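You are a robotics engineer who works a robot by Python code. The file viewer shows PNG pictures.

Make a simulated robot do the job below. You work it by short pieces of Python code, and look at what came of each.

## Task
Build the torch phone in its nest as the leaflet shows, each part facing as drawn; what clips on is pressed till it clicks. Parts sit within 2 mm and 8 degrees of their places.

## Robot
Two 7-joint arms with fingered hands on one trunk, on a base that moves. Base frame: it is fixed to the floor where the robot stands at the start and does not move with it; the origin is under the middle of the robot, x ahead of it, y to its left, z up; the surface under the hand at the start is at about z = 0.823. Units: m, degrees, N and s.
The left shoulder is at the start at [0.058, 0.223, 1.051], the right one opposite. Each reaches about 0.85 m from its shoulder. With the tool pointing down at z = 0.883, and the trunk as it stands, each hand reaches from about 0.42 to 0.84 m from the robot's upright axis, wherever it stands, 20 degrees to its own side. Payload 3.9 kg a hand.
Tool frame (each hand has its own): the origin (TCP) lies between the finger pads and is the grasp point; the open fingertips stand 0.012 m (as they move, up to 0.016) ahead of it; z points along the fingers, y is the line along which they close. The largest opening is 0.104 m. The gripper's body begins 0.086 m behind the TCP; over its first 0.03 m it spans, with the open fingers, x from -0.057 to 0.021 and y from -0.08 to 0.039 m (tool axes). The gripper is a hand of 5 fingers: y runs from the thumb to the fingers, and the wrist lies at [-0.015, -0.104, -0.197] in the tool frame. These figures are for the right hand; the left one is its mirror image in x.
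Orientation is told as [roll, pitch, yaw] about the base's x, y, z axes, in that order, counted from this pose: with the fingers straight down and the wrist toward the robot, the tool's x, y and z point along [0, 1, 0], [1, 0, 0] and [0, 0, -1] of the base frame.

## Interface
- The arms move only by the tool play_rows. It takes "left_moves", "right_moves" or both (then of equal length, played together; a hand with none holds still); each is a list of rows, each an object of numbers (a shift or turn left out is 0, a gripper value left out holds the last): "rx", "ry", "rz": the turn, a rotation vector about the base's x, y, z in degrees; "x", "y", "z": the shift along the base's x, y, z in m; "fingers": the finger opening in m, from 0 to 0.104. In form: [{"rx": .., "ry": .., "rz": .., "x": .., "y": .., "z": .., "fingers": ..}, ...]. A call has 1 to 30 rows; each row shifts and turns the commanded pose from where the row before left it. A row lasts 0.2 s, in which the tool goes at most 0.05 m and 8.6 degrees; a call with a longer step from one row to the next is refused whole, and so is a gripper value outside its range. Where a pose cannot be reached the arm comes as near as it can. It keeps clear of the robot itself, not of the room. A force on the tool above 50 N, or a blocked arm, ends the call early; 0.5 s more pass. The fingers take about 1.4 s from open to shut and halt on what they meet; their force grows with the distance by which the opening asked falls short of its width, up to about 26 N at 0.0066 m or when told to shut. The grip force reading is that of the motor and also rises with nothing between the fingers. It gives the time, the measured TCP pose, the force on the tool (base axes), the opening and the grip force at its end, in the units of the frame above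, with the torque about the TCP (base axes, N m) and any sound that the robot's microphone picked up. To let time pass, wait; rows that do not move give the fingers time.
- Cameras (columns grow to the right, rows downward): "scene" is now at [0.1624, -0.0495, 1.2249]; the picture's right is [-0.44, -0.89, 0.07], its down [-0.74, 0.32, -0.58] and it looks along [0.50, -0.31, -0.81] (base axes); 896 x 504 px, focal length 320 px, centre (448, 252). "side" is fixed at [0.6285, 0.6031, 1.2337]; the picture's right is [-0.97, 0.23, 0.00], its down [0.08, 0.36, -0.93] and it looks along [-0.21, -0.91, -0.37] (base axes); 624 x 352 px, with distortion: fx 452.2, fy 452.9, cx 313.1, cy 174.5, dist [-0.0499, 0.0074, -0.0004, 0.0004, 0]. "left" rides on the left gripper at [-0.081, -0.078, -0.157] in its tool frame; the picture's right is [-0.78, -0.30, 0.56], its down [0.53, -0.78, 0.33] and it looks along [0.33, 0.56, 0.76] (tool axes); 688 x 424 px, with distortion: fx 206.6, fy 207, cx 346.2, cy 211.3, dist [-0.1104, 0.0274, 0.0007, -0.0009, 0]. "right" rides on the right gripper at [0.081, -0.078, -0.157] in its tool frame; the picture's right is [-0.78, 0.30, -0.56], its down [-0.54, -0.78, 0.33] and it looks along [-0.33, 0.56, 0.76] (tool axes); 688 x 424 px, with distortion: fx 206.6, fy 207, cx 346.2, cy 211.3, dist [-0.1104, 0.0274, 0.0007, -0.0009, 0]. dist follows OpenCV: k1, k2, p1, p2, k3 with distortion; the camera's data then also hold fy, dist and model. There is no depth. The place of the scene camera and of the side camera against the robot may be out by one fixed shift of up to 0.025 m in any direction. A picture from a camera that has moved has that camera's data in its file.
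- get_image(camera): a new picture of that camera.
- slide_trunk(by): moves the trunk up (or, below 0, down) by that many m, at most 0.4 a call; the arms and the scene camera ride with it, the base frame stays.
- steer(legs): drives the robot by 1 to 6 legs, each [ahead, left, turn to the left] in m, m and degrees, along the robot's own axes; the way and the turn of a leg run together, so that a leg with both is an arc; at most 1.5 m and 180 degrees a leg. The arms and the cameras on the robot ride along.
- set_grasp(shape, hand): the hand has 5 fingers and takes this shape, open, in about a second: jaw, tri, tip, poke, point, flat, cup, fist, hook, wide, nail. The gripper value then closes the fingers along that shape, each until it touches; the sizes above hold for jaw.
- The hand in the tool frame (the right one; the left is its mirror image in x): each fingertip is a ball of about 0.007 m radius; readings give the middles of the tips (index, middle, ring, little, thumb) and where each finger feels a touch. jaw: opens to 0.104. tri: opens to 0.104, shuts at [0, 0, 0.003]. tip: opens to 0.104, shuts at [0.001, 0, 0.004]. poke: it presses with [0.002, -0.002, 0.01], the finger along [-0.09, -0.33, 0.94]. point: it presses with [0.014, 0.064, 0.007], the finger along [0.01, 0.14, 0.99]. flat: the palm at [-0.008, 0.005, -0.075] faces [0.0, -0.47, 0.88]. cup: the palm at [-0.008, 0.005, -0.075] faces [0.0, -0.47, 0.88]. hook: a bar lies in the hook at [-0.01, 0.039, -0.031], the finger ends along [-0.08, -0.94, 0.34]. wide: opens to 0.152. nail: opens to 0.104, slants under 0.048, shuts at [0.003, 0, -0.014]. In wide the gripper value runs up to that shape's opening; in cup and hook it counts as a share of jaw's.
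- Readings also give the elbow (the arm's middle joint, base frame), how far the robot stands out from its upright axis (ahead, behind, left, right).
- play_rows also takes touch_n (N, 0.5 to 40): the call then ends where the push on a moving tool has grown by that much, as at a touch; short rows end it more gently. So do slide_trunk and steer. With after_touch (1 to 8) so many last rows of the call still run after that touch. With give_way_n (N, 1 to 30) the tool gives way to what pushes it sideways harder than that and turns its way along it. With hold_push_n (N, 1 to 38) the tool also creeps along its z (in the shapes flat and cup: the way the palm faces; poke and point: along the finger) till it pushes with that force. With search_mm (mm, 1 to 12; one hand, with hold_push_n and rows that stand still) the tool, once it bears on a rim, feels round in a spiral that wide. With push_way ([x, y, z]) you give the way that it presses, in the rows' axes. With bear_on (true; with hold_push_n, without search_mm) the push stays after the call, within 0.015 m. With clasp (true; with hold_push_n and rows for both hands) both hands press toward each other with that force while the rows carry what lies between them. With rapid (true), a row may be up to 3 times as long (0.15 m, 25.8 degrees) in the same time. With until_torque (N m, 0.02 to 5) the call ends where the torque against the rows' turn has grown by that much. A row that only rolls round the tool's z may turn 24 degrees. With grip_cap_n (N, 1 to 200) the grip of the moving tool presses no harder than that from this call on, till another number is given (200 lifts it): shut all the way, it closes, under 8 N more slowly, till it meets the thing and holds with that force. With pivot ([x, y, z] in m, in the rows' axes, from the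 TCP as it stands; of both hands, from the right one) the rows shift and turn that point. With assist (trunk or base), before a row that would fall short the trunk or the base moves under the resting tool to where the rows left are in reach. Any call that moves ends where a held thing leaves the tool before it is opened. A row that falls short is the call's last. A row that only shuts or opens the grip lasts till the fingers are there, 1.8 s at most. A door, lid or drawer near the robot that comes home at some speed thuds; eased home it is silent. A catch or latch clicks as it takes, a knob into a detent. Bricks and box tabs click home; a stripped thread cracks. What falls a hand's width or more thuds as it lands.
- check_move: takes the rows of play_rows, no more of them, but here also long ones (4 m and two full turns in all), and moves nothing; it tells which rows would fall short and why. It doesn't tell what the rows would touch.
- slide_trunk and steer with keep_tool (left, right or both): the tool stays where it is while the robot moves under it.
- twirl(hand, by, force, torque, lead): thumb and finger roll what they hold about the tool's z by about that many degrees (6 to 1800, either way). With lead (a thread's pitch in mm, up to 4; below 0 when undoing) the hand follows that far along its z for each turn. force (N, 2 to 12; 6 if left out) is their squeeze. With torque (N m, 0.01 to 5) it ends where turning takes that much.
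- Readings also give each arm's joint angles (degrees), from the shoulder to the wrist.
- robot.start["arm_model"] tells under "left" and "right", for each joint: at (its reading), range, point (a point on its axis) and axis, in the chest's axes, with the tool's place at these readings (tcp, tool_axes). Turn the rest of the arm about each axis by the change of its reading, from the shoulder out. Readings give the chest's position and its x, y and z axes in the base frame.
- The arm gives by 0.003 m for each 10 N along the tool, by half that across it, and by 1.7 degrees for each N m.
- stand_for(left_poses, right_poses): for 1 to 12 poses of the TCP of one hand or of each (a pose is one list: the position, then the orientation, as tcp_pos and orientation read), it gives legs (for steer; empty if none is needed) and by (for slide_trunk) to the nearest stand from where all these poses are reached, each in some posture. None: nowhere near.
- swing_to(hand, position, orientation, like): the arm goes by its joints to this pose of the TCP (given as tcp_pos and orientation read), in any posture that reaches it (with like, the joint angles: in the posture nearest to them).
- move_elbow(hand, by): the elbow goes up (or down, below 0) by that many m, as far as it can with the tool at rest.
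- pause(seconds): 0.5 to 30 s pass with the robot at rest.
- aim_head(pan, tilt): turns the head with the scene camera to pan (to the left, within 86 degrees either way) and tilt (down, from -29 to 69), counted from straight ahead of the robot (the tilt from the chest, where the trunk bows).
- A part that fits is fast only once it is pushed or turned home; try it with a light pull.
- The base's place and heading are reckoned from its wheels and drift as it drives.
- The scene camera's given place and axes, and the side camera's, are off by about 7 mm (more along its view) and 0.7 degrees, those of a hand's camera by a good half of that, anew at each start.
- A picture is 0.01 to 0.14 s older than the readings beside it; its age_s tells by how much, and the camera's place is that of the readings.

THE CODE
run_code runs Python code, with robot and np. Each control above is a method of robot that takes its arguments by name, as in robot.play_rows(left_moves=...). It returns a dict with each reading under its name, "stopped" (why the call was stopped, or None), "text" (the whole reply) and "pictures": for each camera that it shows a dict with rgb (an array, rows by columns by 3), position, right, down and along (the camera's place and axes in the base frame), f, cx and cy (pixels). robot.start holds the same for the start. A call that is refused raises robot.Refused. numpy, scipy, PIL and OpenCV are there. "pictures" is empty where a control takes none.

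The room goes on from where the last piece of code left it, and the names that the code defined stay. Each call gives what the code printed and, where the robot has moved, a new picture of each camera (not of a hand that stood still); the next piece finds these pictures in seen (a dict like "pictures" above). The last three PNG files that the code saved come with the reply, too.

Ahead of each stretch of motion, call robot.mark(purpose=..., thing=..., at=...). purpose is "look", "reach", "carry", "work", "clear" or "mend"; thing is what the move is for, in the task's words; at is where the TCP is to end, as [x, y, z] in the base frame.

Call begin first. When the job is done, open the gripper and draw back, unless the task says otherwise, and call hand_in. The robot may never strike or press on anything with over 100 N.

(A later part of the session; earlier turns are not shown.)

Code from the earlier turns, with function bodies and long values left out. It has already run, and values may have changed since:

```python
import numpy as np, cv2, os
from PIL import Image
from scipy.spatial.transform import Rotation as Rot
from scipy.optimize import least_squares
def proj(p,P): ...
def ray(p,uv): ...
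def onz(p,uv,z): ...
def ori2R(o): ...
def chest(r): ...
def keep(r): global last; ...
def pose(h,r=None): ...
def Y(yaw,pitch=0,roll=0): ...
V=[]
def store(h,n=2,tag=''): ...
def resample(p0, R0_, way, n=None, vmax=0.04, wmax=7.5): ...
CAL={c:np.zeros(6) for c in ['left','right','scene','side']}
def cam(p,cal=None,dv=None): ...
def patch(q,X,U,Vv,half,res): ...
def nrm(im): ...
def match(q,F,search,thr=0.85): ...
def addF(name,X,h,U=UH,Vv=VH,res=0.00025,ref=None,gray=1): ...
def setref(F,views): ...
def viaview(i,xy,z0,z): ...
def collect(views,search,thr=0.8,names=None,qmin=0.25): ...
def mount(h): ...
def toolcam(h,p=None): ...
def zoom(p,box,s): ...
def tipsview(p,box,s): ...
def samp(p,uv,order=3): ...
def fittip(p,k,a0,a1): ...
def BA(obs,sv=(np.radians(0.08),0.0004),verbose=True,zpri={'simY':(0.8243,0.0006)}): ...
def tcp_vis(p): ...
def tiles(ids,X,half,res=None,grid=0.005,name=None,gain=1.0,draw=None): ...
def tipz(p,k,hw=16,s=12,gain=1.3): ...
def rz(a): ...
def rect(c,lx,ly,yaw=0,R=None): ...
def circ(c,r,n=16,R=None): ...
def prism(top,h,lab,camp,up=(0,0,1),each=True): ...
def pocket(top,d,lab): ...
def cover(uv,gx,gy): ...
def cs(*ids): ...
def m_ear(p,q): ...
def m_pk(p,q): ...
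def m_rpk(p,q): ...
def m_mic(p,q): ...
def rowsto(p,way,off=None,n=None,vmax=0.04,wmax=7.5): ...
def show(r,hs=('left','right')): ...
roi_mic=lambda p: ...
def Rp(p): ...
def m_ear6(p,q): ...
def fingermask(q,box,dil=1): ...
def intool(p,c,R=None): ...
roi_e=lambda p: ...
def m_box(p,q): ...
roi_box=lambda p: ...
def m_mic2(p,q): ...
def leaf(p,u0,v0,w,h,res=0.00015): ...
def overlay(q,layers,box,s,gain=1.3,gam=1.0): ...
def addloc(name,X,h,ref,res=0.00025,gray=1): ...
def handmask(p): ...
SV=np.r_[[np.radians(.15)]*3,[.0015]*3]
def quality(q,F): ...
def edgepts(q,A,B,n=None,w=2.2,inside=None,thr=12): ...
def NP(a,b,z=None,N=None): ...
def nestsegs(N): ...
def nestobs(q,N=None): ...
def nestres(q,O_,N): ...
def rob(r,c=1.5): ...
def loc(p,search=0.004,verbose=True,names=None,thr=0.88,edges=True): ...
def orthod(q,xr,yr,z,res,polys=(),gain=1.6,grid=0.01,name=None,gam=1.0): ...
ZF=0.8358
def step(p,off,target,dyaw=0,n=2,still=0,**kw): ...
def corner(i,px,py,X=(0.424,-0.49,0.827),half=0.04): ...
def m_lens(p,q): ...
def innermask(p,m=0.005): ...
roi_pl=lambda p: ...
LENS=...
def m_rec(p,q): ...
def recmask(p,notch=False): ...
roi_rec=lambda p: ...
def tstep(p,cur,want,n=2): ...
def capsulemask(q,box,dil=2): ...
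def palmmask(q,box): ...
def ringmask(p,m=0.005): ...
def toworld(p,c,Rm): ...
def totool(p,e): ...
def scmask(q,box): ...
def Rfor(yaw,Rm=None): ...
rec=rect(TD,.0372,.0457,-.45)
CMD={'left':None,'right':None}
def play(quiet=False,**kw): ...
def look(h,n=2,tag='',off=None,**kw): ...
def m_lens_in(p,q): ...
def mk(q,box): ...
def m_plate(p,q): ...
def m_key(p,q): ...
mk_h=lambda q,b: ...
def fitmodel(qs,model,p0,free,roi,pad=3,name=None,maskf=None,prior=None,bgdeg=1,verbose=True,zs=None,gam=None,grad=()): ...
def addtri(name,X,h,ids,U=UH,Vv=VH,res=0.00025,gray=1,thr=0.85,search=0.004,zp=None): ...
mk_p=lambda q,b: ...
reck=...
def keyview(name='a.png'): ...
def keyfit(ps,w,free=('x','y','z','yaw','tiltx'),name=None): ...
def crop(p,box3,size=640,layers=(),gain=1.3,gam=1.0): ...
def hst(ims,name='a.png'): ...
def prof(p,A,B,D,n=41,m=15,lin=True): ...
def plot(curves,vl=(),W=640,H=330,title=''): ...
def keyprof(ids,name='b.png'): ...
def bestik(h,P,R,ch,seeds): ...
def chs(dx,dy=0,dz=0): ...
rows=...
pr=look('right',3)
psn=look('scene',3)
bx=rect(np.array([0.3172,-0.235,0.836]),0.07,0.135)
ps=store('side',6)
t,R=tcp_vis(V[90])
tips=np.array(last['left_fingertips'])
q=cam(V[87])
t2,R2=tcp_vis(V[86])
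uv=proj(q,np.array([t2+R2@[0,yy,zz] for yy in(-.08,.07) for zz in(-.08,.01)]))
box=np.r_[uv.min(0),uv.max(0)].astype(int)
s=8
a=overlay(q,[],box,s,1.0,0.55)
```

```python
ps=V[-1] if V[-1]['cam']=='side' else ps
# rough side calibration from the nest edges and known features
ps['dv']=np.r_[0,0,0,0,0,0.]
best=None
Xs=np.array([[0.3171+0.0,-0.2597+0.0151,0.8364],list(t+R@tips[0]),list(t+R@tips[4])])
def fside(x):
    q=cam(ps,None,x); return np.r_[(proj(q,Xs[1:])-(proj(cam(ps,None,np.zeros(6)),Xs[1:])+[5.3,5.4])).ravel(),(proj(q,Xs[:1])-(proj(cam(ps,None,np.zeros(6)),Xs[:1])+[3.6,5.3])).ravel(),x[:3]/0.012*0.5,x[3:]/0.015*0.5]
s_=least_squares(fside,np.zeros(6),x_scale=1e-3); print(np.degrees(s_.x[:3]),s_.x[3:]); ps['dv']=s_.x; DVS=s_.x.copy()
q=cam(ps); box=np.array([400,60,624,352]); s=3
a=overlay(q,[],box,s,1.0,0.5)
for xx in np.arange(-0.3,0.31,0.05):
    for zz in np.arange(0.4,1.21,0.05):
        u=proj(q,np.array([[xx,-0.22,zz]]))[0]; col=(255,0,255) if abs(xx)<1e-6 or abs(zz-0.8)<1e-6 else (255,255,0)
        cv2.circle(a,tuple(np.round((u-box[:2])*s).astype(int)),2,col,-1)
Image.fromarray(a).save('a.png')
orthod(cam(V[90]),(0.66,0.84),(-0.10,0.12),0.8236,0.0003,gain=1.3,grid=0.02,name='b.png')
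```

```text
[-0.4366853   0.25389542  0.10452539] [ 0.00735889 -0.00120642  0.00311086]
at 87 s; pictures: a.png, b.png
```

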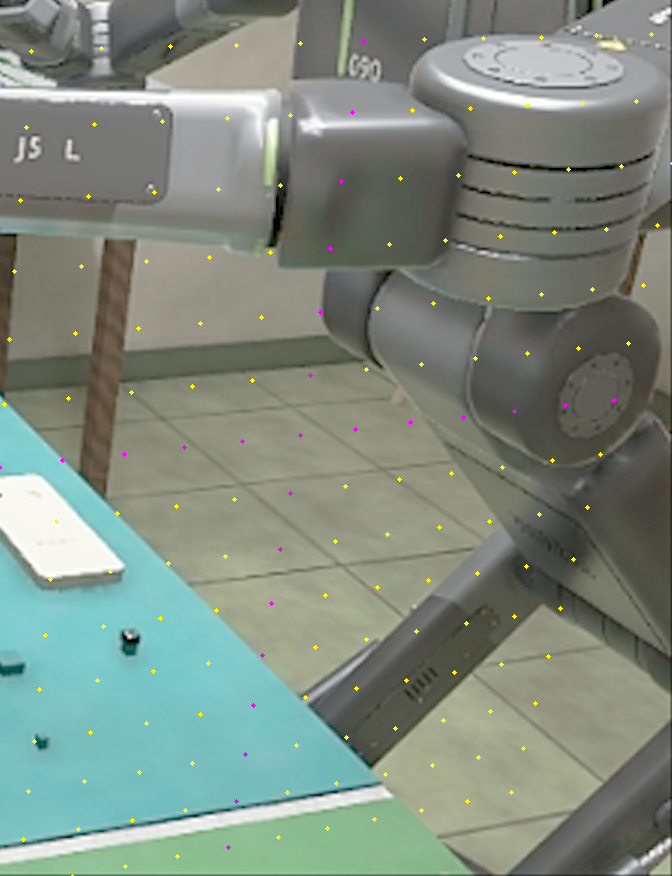

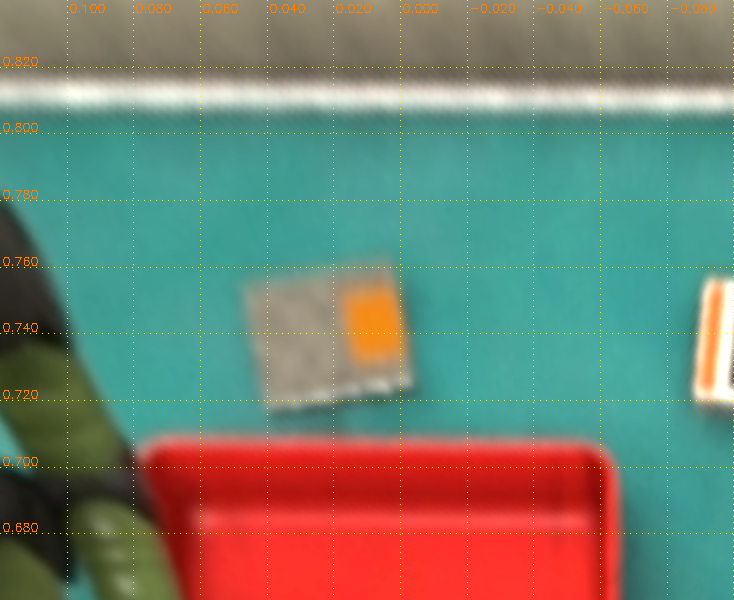

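```python
st=robot.start; print(st['chest position'],st['chest axes'],st['robot x, y, heading'], st['trunk travel left (down, up)'])
for v in V:
    rd=v['rd']
    if v['i'] in(0,1,2,5,12,40,90): print(v['i'],rd['chest position'],np.round(rd['chest axes'][0],3),rd['robot x, y, heading'],rd['trunk travel left (down, up)'])
for ori in([0,0,-82],[0,-10,-82],[0,10,-82],[10,0,-82],[-10,0,-82]):
    print(ori,np.round(ori2R(ori)[:,2],3),robot.stand_for(left_poses=[[0.738,0.021,0.8165]+ori])['text'].replace('\n',' '))
```

```text
[0.0192, -0.0022, 1.0574] [[0.9859, 0.0004, -0.1673], [0.0, 1.0, 0.0022], [0.1673, -0.0022, 0.9859]] [0.0017, 0.0022, -0.0] [-0.175, 0.216]
0 [-0.1354, -0.2188, 1.1593] [ 0.999  0.004 -0.052] [-0.1194, -0.2186, 0.1] [-0.275, 0.116]
1 [-0.1354, -0.2188, 1.1593] [ 0.999  0.004 -0.052] [-0.1194, -0.2186, 0.1] [-0.275, 0.116]
2 [-0.1354, -0.2188, 1.1593] [ 0.999  0.004 -0.052] [-0.1194, -0.2186, 0.1] [-0.275, 0.116]
5 [-0.1346, -0.2191, 1.1598] [ 0.999  0.004 -0.051] [-0.1194, -0.2186, 0.1] [-0.275, 0.116]
12 [-0.1341, -0.2152, 1.1585] [ 0.999  0.003 -0.052] [-0.1194, -0.2186, 0.1] [-0.275, 0.116]
40 [-0.1335, -0.2156, 1.1604] [ 0.999  0.003 -0.052] [-0.1194, -0.2186, 0.1] [-0.275, 0.116]
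90 [-0.1346, -0.2161, 1.1612] [ 0.999  0.004 -0.051] [-0.1194, -0.2186, 0.1] [-0.275, 0.116]
[0, 0, -82] [ 0.  0. -1.] legs: [[0.225, 0.075, 0.0], [0.0, 0.0, -30.0]] by: -0.1
[0, -10, -82] [ 0.024 -0.172 -0.985] legs: [[0.225, 0.075, 0.0], [0.0, 0.0, -30.0]] by: -0.1
[0, 10, -82] [-0.024  0.172 -0.985] legs: [[0.225, 0.0, 0.0], [0.0, 0.0, -30.0]] by: -0.1
[10, 0, -82] [ 0.172  0.024 -0.985] legs: [[0.225, 0.075, 0.0], [0.0, 0.0, -15.0]] by: -0.1
[-10, 0, -82] [-0.172 -0.024 -0.985] legs: [[0.225, 0.075, 0.0], [0.0, 0.0, -30.0]] by: -0.1
at 87 s; pictures: scene, side
```

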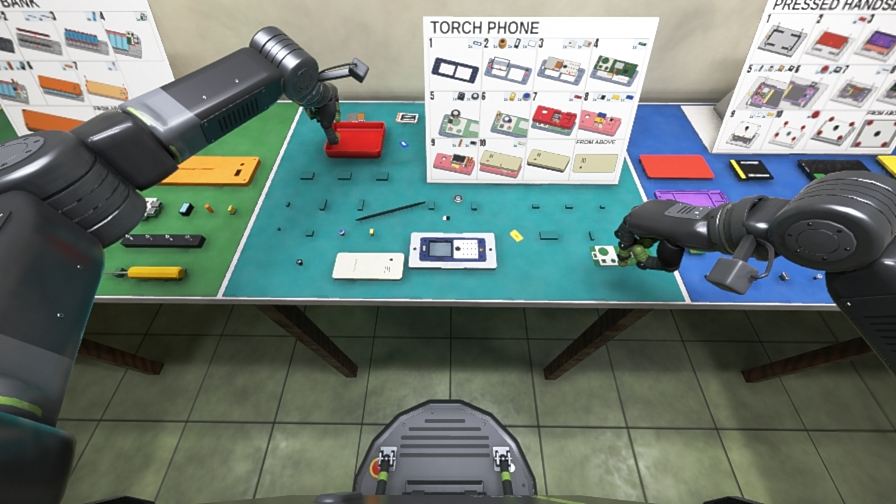

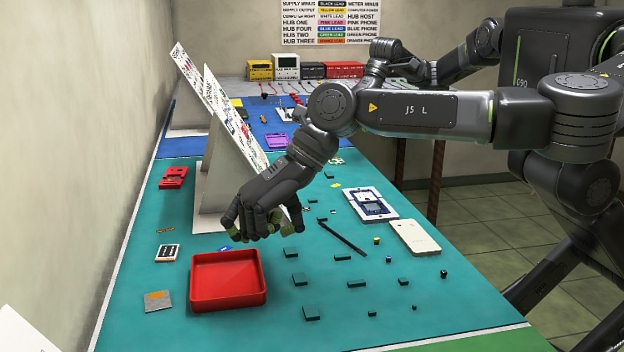

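```python
q=cam(ps)
def ony(q,uv,y):
    d=ray(q,np.array([uv],float))[0]; s=(y-q['position'][1])/d[1]; return q['position']+s*d
for y in(-0.13,-0.10,-0.07):
    print(y,'cap centre',np.round(ony(q,(598,191.7),y),3),'cap front',np.round(ony(q,(400+500/3,60+390/3),y),3),'cap bottom',np.round(ony(q,(400+570/3,60+465/3),y),3),'far end front',np.round(ony(q,(400+323/3,60+310/3),-0.437-y),3))
print('chest front', np.round(ony(q,(400+297/3,60+40/3),-0.32),3))
# lens tilt check
L=dict(LENS); L.update(x=0.3173,y=-0.2111,z=0.8338,tiltx=0,tilty=0,yaw=89.55)
def m_lens2(p,q):
    return pocket(rec,0.004,q['position']) if False else None
```

```text
-0.13 cap centre [-0.178 -0.13   0.853] cap front [-0.091 -0.13   0.866] cap bottom [-0.171 -0.13   0.797] far end front [-0.07  -0.307  0.866]
-0.1 cap centre [-0.144 -0.1    0.869] cap front [-0.062 -0.1    0.881] cap bottom [-0.138 -0.1    0.815] far end front [-0.093 -0.337  0.854]
-0.07 cap centre [-0.111 -0.07   0.885] cap front [-0.032 -0.07   0.896] cap bottom [-0.105 -0.07   0.833] far end front [-0.117 -0.367  0.842]
chest front [-0.018 -0.32   1.085]
at 87 s; pictures: none, as the robot has not moved
```

```python
q=cam(V[89])
print('feet',np.round(onz(q,np.array([[350,376],[552,379.]]),0),3),'base sides',np.round(onz(q,np.array([[357,465],[546,465.],[452,400]]),0.28),3))
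t,R=pose('right')
rows=resample(t,R,[([0.15,-0.60,0.93],Y(35))],None,0.04)
c=robot.check_move(right_moves=rows); print(c['text'][:200])
```

```text
feet [[ 0.255  0.165  0.   ]
 [ 0.248 -0.64   0.   ]] base sides [[-0.035  0.023  0.28 ]
 [-0.032 -0.499  0.28 ]
 [ 0.131 -0.24   0.28 ]]
every row is in reach
right fingertips at the last pose, as now bent (base frame): [[0.149, -0.597, 0.926], [0.151, -0.609, 0.976], [0.158, -0.623, 0.985], [0.163, -0.634, 0.992], [0.144, -0.596, 0.97
at 87 s; pictures: scene, side
```

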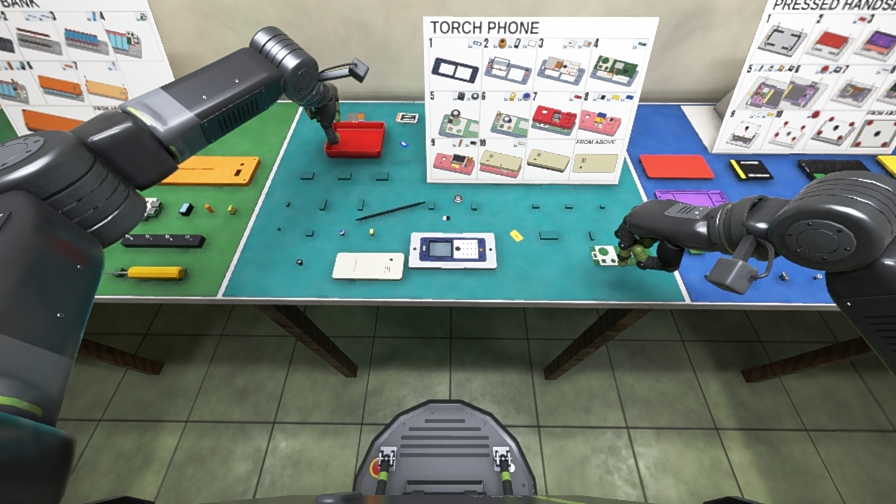

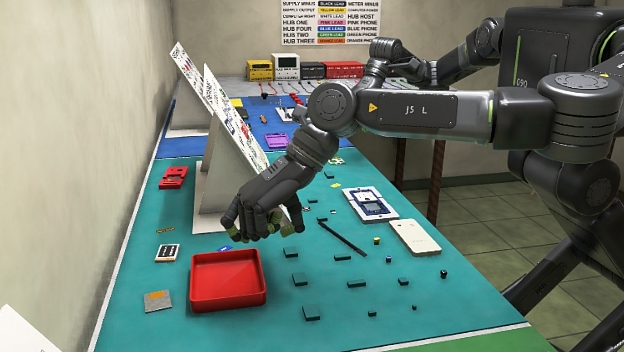

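```python
robot.mark(purpose='reach',thing='display',at=[0.738,0.021,0.83])
r=play(right_moves=rows,quiet=True)
r=keep(robot.steer(legs=[[0.255,0,0]],keep_tool='left')); print(r['text'])
CMD['left']=None; CMD['right']=None; STAND=2
```

```text
time_s: 94.5
left_tcp_pos: [0.5636, 0.0145, 0.9007]
left_orientation: [0.1, 0.3, 8.2]
left_force: [0.1, 0.0, -0.5]
left_torque: [0.02, 0.02, 0.03]
left_finger_gap: 0.0447
left_gripper_force: 0.1
left_shape: nail
left_fingertips: [[-0.0011, 0.0302, -0.0144], [0.0087, -0.0046, -0.0483], [0.0249, -0.0069, -0.0549], [0.0363, -0.0091, -0.0617], [-0.0009, -0.0303, -0.0132]]
left_joint angles: [78.1, 60.6, -85.8, 128.2, 42.8, -79.4, 79.4]
left_elbow: [0.3238, 0.286, 1.1134]
right_tcp_pos: [0.3995, -0.5969, 0.9304]
right_orientation: [-0.3, -0.2, 35.6]
right_force: [-0.2, 0.4, -0.6]
right_torque: [-0.01, -0.01, 0.0]
right_finger_gap: 0.0
right_gripper_force: 0.1
right_shape: poke
right_fingertips: [[0.0013, 0.0016, 0.003], [-0.0089, -0.0046, -0.0476], [-0.0244, -0.0074, -0.0554], [-0.0377, -0.0086, -0.0617], [0.0059, -0.003, -0.0406]]
right_joint angles: [-27.6, 47.8, 51.3, 133.6, 85.0, -87.9, -22.2]
right_elbow: [0.0616, -0.6906, 0.9709]
trunk travel left (down, up): [-0.275, 0.116]
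robot x, y, heading: [0.1298, -0.2173, 0.5]
stands out: [0.505, 0.382, 0.562, 0.551]
chest position: [0.1139, -0.2162, 1.1603]
chest axes: [[0.9987, 0.0074, -0.0497], [-0.0074, 1.0, 0.0004], [0.0497, -0.0001, 0.9988]]
head pan, tilt: [0.0, 55.0]
at 95 s; pictures: scene, right, left, side
```

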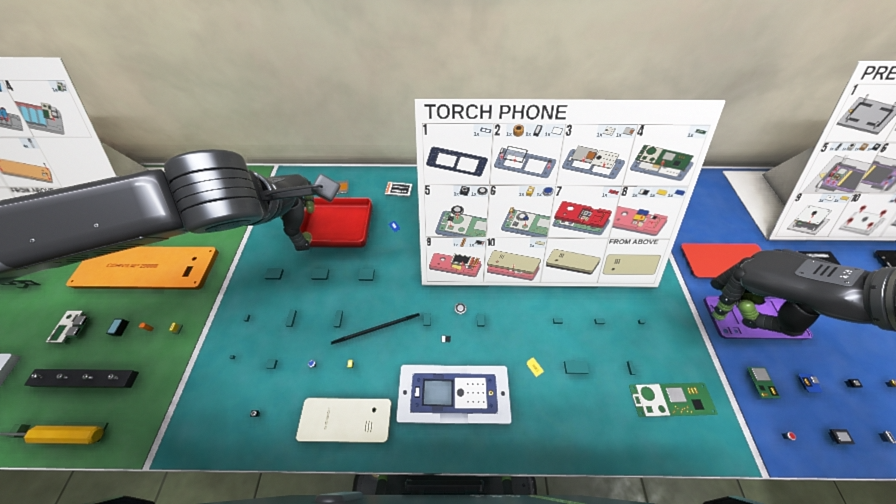

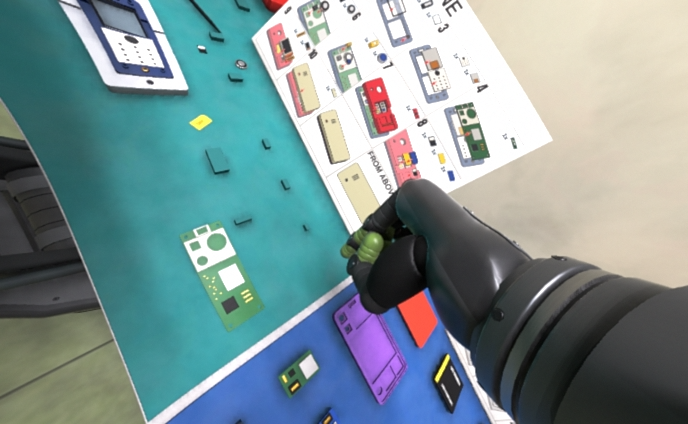

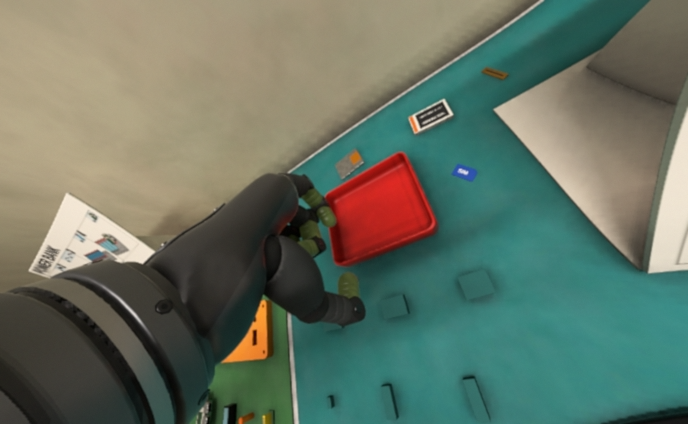

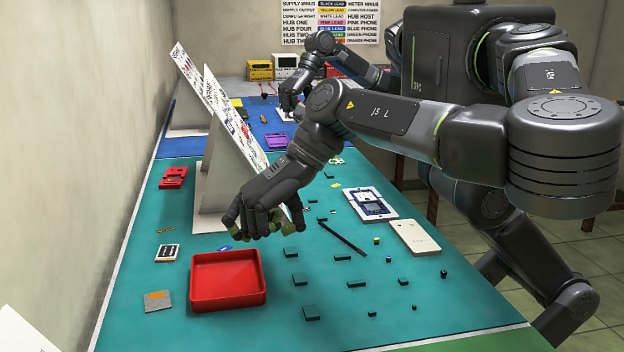

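```python
print(SV)
ODO=[0.0,np.zeros(3)]   # true = rz(a)@reported + t
def odov(pos): return np.r_[0,0,np.radians(ODO[0]),rz(ODO[0])@pos+ODO[1]-pos]
_store0=store
def store(h,n=2,tag=''):
    p=_store0(h,n,tag)
    if h!='side': p['dv0']=odov(cam(p,None,np.zeros(6))['position']); p['dv']=p['dv0'].copy()
    else: p['dv']=DVS.copy(); p['dv0']=DVS.copy()
    return p
def posev(h):
    t,R=pose(h); return rz(ODO[0])@t+ODO[1],rz(ODO[0])@R
def reodo(search=0.012):
    p=store('scene',3); p['sv']=np.r_[np.radians([.15,.15,1.0]),.01,.01,.001]
    loc(p,search=search,edges=False); loc(p,search=0.003)
    pos=cam(p,None,np.zeros(6))['position']; ODO[0]=float(np.degrees(p['dv'][2])); d=p['dv'][3:].copy(); 
    # fold small tilts into the shift as seen at the table
    q=cam(p); X=np.array([pos[0]+0.15,pos[1],0.83]); e=Rot.from_rotvec([p['dv'][0],p['dv'][1],0]).as_matrix()@(X-pos)-(X-pos); d[:2]+=e[:2]; d[2]=0
    ODO[1]=pos+d-rz(ODO[0])@pos; print('odo yaw %.2f shift at cam'%ODO[0],np.round(d*1e3,1))
    return p
psn=reodo()
pr=look('right',3,search=0.005)
pl=look('left',3)
```

```text
[0.00261799 0.00261799 0.00261799 0.0015     0.0015     0.0015    ]
view 92 scene n 38 med 0.10 max 0.95 edges 0 0.00 [-0.08  0.04 -0.43] [ 4.9  1.  -0.1] ['screwL', 'screwR', 'covhole', 'simY', 'sd', 'spk', 'brd1', 'brd2', 'brd3', 'brd4', 'spudL', 'spudR']
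view 92 scene n 38 med 0.11 max 0.93 edges 80 0.13 [-0.08  0.03 -0.42] [ 4.9  0.9 -0.1] ['screwL', 'screwR', 'covhole', 'simY', 'sd', 'spk', 'brd1', 'brd2', 'brd3', 'brd4', 'spudL', 'spudR']
odo yaw -0.42 shift at cam [4.6 0.2 0. ]
view 93 right n 25 med 0.17 max 0.47 edges 50 0.09 [ 0.08 -0.13 -0.38] [ 2.  -1.4  0.3] ['screwR', 'simY', 'sd', 'brd1', 'brd2', 'brd3', 'brd4']
  tcp [ 0.4016 -0.5982  0.9299] [-0.29, -0.33, 35.32] point [ 0.39984 -0.59574  0.93686] vis-cmd [0. 0. 0.]
view 94 left n 0 med 0.00 max 0.00 edges 0 0.00 [ 0.    0.   -0.42] [ 5.6 -1.8  0. ] []
  tcp [0.5693 0.0121 0.9015] [0.2, 0.21, 7.71] point [0.56969 0.00906 0.9085 ] vis-cmd [0. 0. 0.]
at 95 s; pictures: none, as the robot has not moved
```

```python
psn=look('scene',8)
q=cam(psn)
a=orthod(q,(0.275,0.36),(-0.32,-0.15),ZF,0.00013,polys=[rec,reck],gain=1.0,grid=0)
b=orthod(q,(0.275,0.345),(-0.645,-0.475),0.825,0.00013,gain=1.0,grid=0)
Image.fromarray(np.vstack([a,b[:,:a.shape[1]]])).save('a.png')
tiles([90,94,psn['i']],[0.738,0.021,0.8262],0.035,name='b.png',gain=1.3)
```

```text
view 95 scene n 38 med 0.12 max 0.90 edges 80 0.13 [-0.07  0.03 -0.42] [ 4.8  0.8 -0.1] ['screwL', 'screwR', 'covhole', 'simY', 'sd', 'spk', 'brd1', 'brd2', 'brd3', 'brd4', 'spudL', 'spudR']
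at 95 s; pictures: a.png, b.png
```

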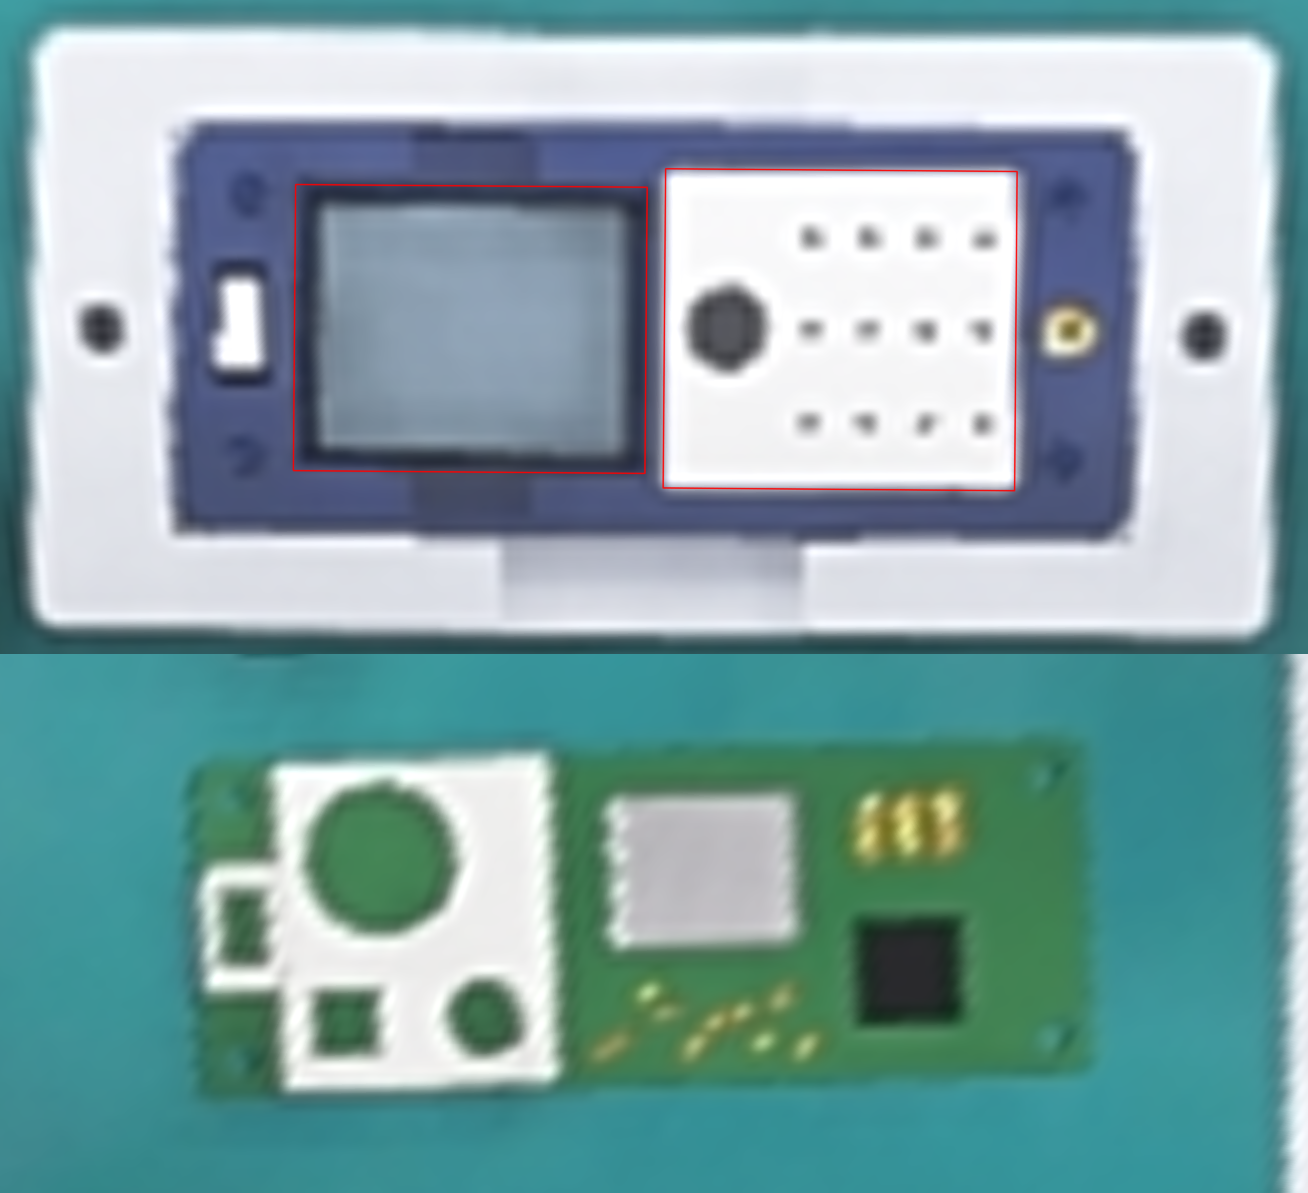

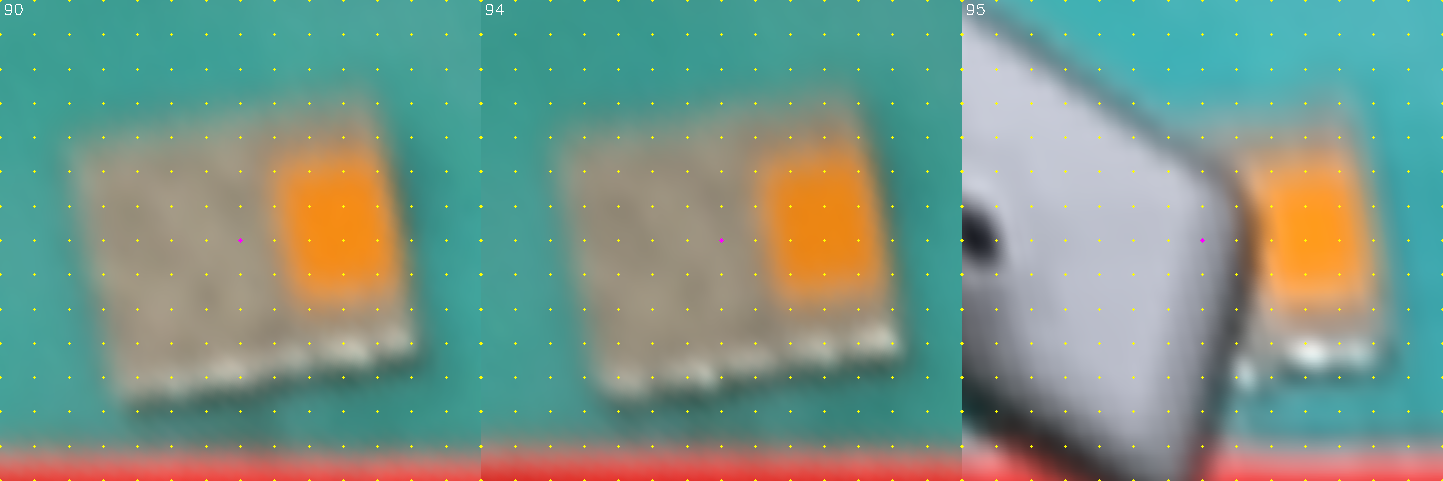

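```python
def m_disp(p,q):
    c=np.array([p['x'],p['y'],p['z']]); R=Rp(p)
    return m_plate(p,q)+[('o',rect(c+R@[0,p['oy'],0],p['olx'],p['oly'],R=R),None)]
DISP=dict(x=0.738,y=0.020,z=0.8262,lx=0.0364,ly=0.0448,h=0.0024,yaw=9,oy=-0.0135,olx=0.022,oly=0.015,blur=1.0)
DISP=fitmodel(cs(94),m_disp,DISP,['x','y','lx','ly','yaw','oy','olx','oly'],roi_pl,pad=3,name='a.png')
def toRep(P,R=None):
    A=rz(-ODO[0]); return (A@(np.array(P)-ODO[1])) if R is None else (A@(np.array(P)-ODO[1]),A@R)
def rotrows(rows):
    A=rz(-ODO[0]); out=[]
    for w in rows:
        w=dict(w); d=A@[w.get(k,0) for k in 'xyz']; e=A@[w.get(k,0) for k in('rx','ry','rz')]
        w.update(x=float(d[0]),y=float(d[1]),z=float(d[2]),rx=float(e[0]),ry=float(e[1]),rz=float(e[2])); out.append(w)
    return out
_rowsto0=rowsto
def rowsto(p,way,off=None,n=None,vmax=0.04,wmax=7.5): return rotrows(_rowsto0(p,way,off,n,vmax,wmax))
def rowsv(h,way,n=None,vmax=0.04,wmax=7.5): return rotrows(resample(*posev(h),way,n,vmax,wmax))
Z3=np.zeros(3)
rows=rowsto(pl,[([0.68,0.018,0.885],Y(-55),0.047),([0.725,0.019,0.862],Y(-76),0.047),([0.7375,0.0195,0.838],Y(-81),0.047)],Z3)
print(len(rows)); c=robot.check_move(left_moves=rows); print(c['text'][:600])
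```

```text
x=738.60(0.12) y=19.94(0.17) lx=34.28(0.28) ly=45.35(0.28) yaw=8.63(0.37) oy=-13.61(0.22) olx=19.88(0.37) oly=15.68(0.28) rms 5.5
12
every row is in reach
left fingertips at the last pose, as now bent (base frame): [[0.737, -0.007, 0.851], [0.742, 0.028, 0.885], [0.757, 0.033, 0.892], [0.768, 0.037, 0.899], [0.728, 0.052, 0.851]]
at 95 s; pictures: scene, side, a.png
```

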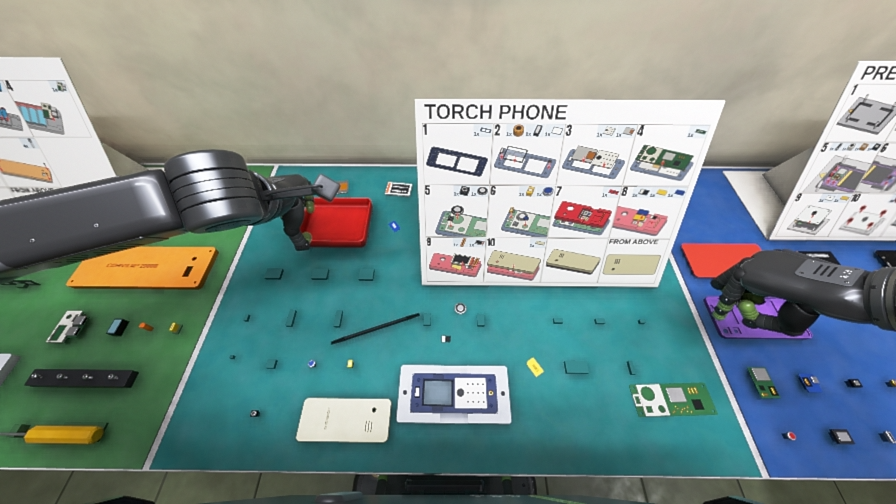

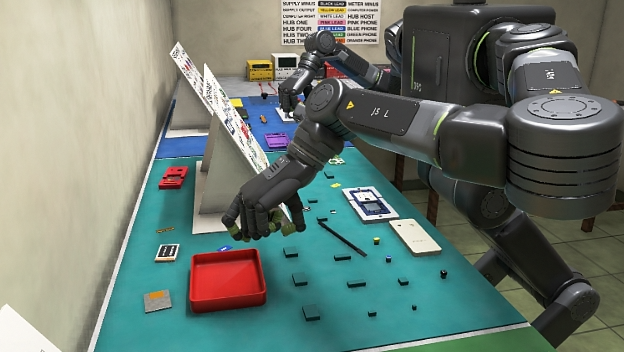

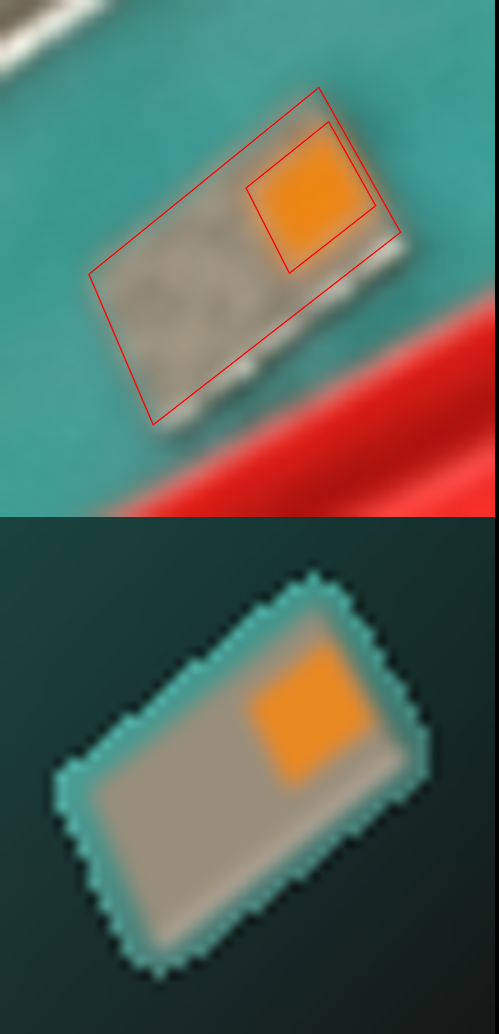

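```python
r=play(left_moves=rows); print(r['left_joint angles'],r['left_elbow'])
pl=look('left',3); psn=look('scene',3); ps=store('side',3)
D1=fitmodel([cam(pl)],m_disp,dict(DISP,lx=0.0358),['x','y','lx','ly','yaw','oy','olx','oly'],roi_pl,pad=3,name='a.png',maskf=mk_h)
```

```text
t=97.5 stopped=None
 left pos [0.7332, 0.0218, 0.8375] ori [-0.4, -0.2, -80.6] F [-0.2, -0.3, 0.4] meanF None gap 0.0469 grip 0.0
   tips [-0.0011, 0.0302, -0.0144] [-0.0012, -0.0312, -0.0136] touch None
[76.1, 30.3, -76.4, 41.0, 113.7, -73.0, -79.3] [0.4304, 0.1587, 1.0814]
view 96 left n 0 med 0.00 max 0.00 edges 0 0.00 [ 0.    0.   -0.42] [ 6.8 -2.8  0. ] []
  tcp [0.7406 0.0181 0.8379] [-0.34, -0.17, -80.99] point [0.73771 0.0177  0.84487] vis-cmd [ 3.2 -2.6 -0.1]
view 97 scene n 39 med 0.11 max 0.77 edges 80 0.14 [-0.05  0.06 -0.41] [ 5.6  0.4 -0.3] ['screwL', 'screwR', 'covhole', 'simY', 'sd', 'spk', 'brd1', 'brd2', 'brd3', 'brd4', 'spudL', 'spudR']
x=738.42(0.87) y=20.39(0.21) lx=36.89(1.79) ly=45.23(0.18) yaw=10.99(0.18) oy=-14.14(0.15) olx=22.01(1.82) oly=15.88(0.21) rms 7.4
at 97 s; pictures: scene, left, side, a.png
```

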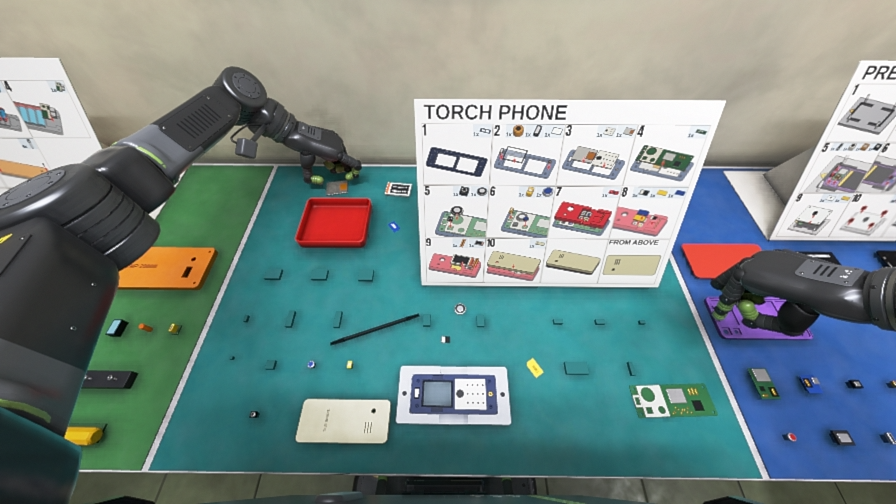

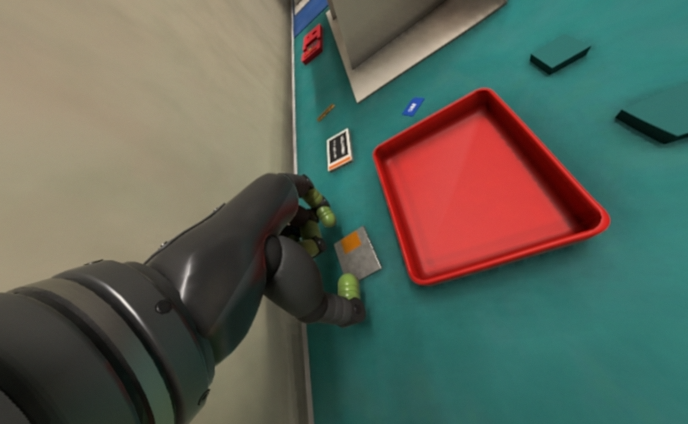

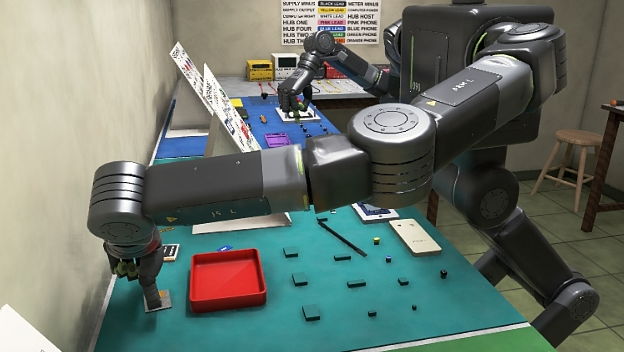

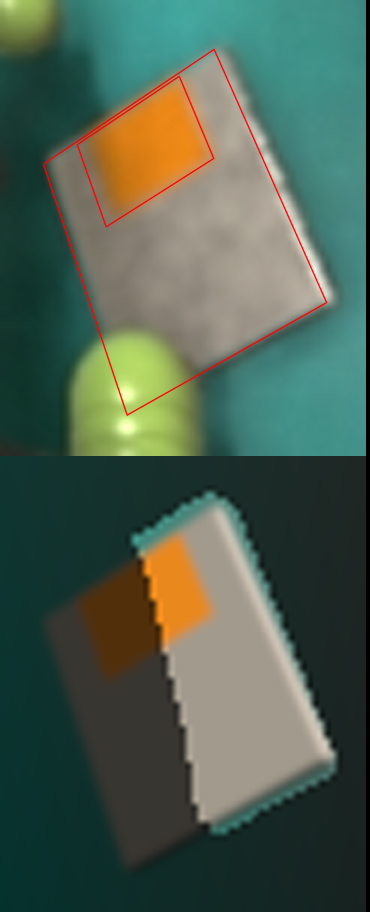

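```python
D1=fitmodel([cam(pl)],m_disp,dict(DISP,lx=0.0358),['x','y','lx','ly','yaw','oy','olx','oly'],roi_pl,pad=3,name='a.png',maskf=capsulemask,bgdeg=2,grad=('b',))
D2=fitmodel(cs(97),m_disp,dict(DISP,lx=0.0358),['x','y','lx','ly','yaw'],roi_pl,pad=2,maskf=capsulemask,bgdeg=2,grad=('b',))
D3=fitmodel(cs(94,96,97),m_disp,D1,['x','y','z','lx','ly','yaw'],roi_pl,pad=2,maskf=capsulemask,bgdeg=2,grad=('b',),name='b.png')
print(intool(pl,[D1['x'],D1['y'],D1['z']]))
tiles([94,96,97],[0.738,0.020,0.8262],0.035,name='c.png',gain=1.3,draw=[roi_pl(D1)])
```

```text
x=737.80(0.07) y=20.11(0.07) lx=36.08(0.16) ly=45.72(0.15) yaw=10.93(0.17) oy=-14.06(0.12) olx=19.65(0.21) oly=15.55(0.17) rms 7.0
x=738.04(0.25) y=18.68(0.28) lx=35.40(0.54) ly=44.23(0.81) yaw=9.23(0.72) rms 8.3
x=737.85(0.09) y=20.06(0.05) z=826.18(0.12) lx=36.11(0.15) ly=45.68(0.12) yaw=10.65(0.14) rms 7.0
[-2.43 -2.42 11.66]
at 97 s; pictures: a.png, b.png, c.png
```

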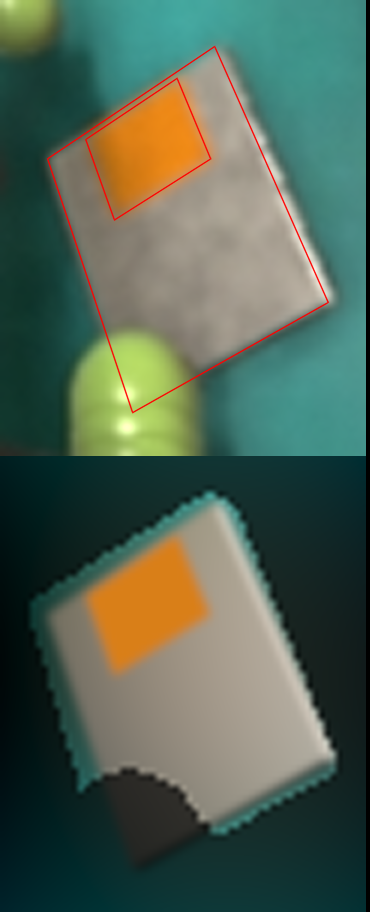

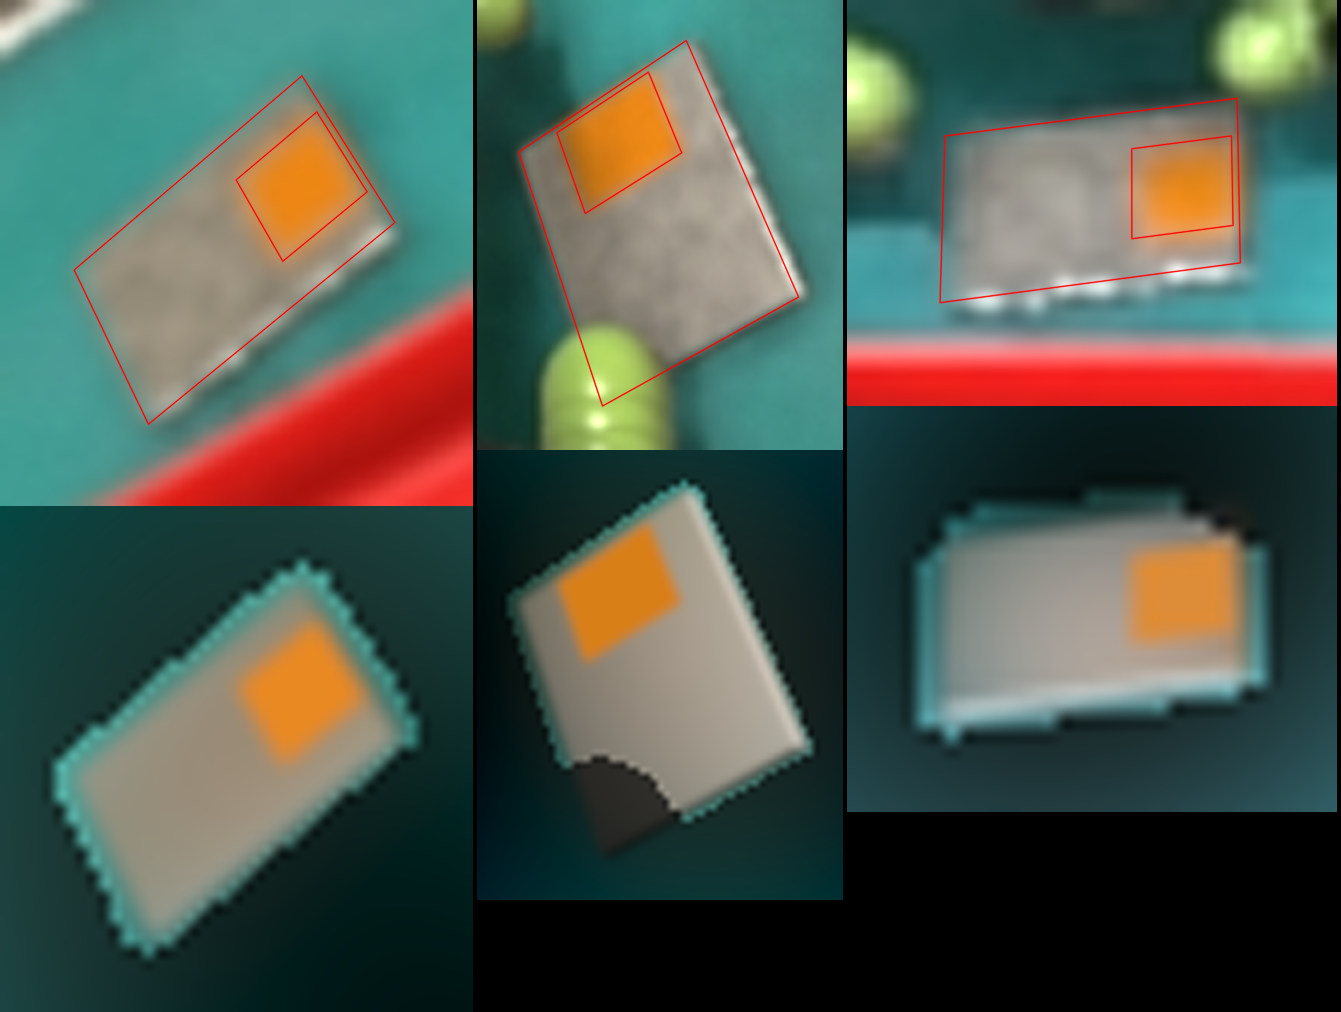

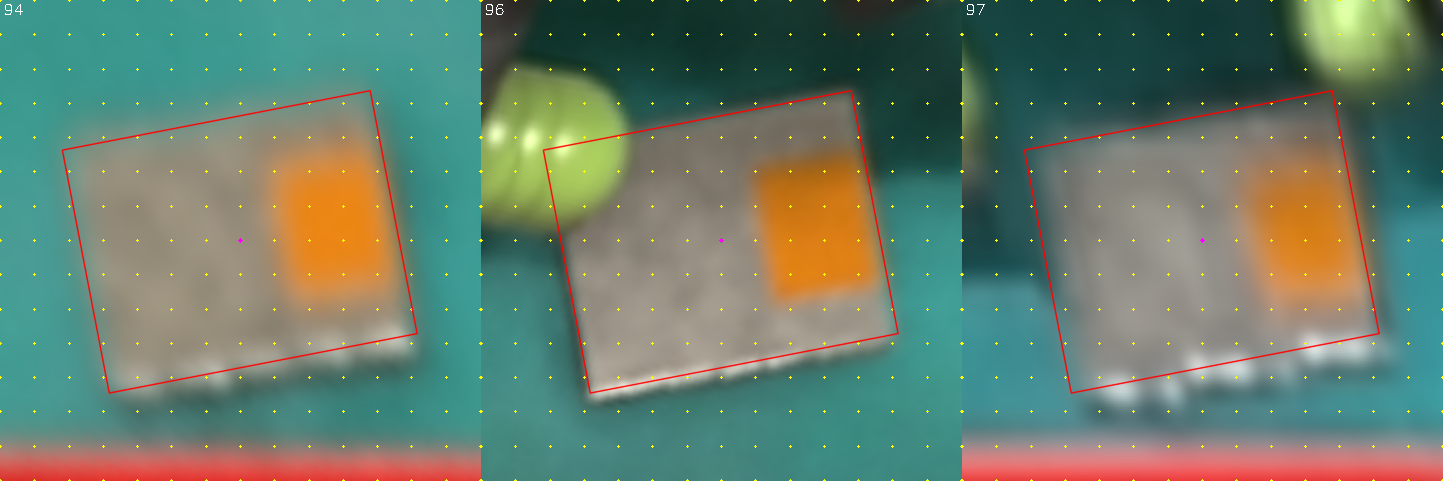

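```python
t,R=tcp_vis(pl)
d=R@np.array([-2.7,-1.7,15.5])*1e-3
r=play(left_moves=rotrows([dict(x=d[0],y=d[1],z=d[2]*0.5,rz=1.6),dict(z=d[2]*0.5),dict()]),touch_n=3)
pl=look('left',3)
D1=fitmodel([cam(pl)],m_disp,D1,['x','y','lx','ly','yaw'],roi_pl,pad=3,name='a.png',maskf=capsulemask,bgdeg=2,grad=('b',))
print(intool(pl,[D1['x'],D1['y'],D1['z']]))
```

```text
t=99.1 stopped=None
 left pos [0.7306, 0.0236, 0.8214] ori [-0.3, -0.1, -79.0] F [0.3, 0.8, 0.1] meanF None gap 0.0469 grip 0.1
   tips [-0.0011, 0.0302, -0.0144] [-0.0012, -0.0312, -0.0136] touch None
view 99 left n 0 med 0.00 max 0.00 edges 0 0.00 [ 0.    0.   -0.42] [ 6.8 -2.8  0. ] []
  tcp [0.7381 0.0196 0.8204] [-0.31, 0.07, -79.31] point [0.73522 0.01902 0.82739] vis-cmd [ 3.7 -2.3 -2.1]
x=737.46(0.08) y=19.58(0.08) lx=35.81(0.18) ly=44.48(0.22) yaw=10.32(0.18) rms 8.1
[-0.69 -0.14 -5.82]
at 99 s; pictures: scene, left, side, a.png
```

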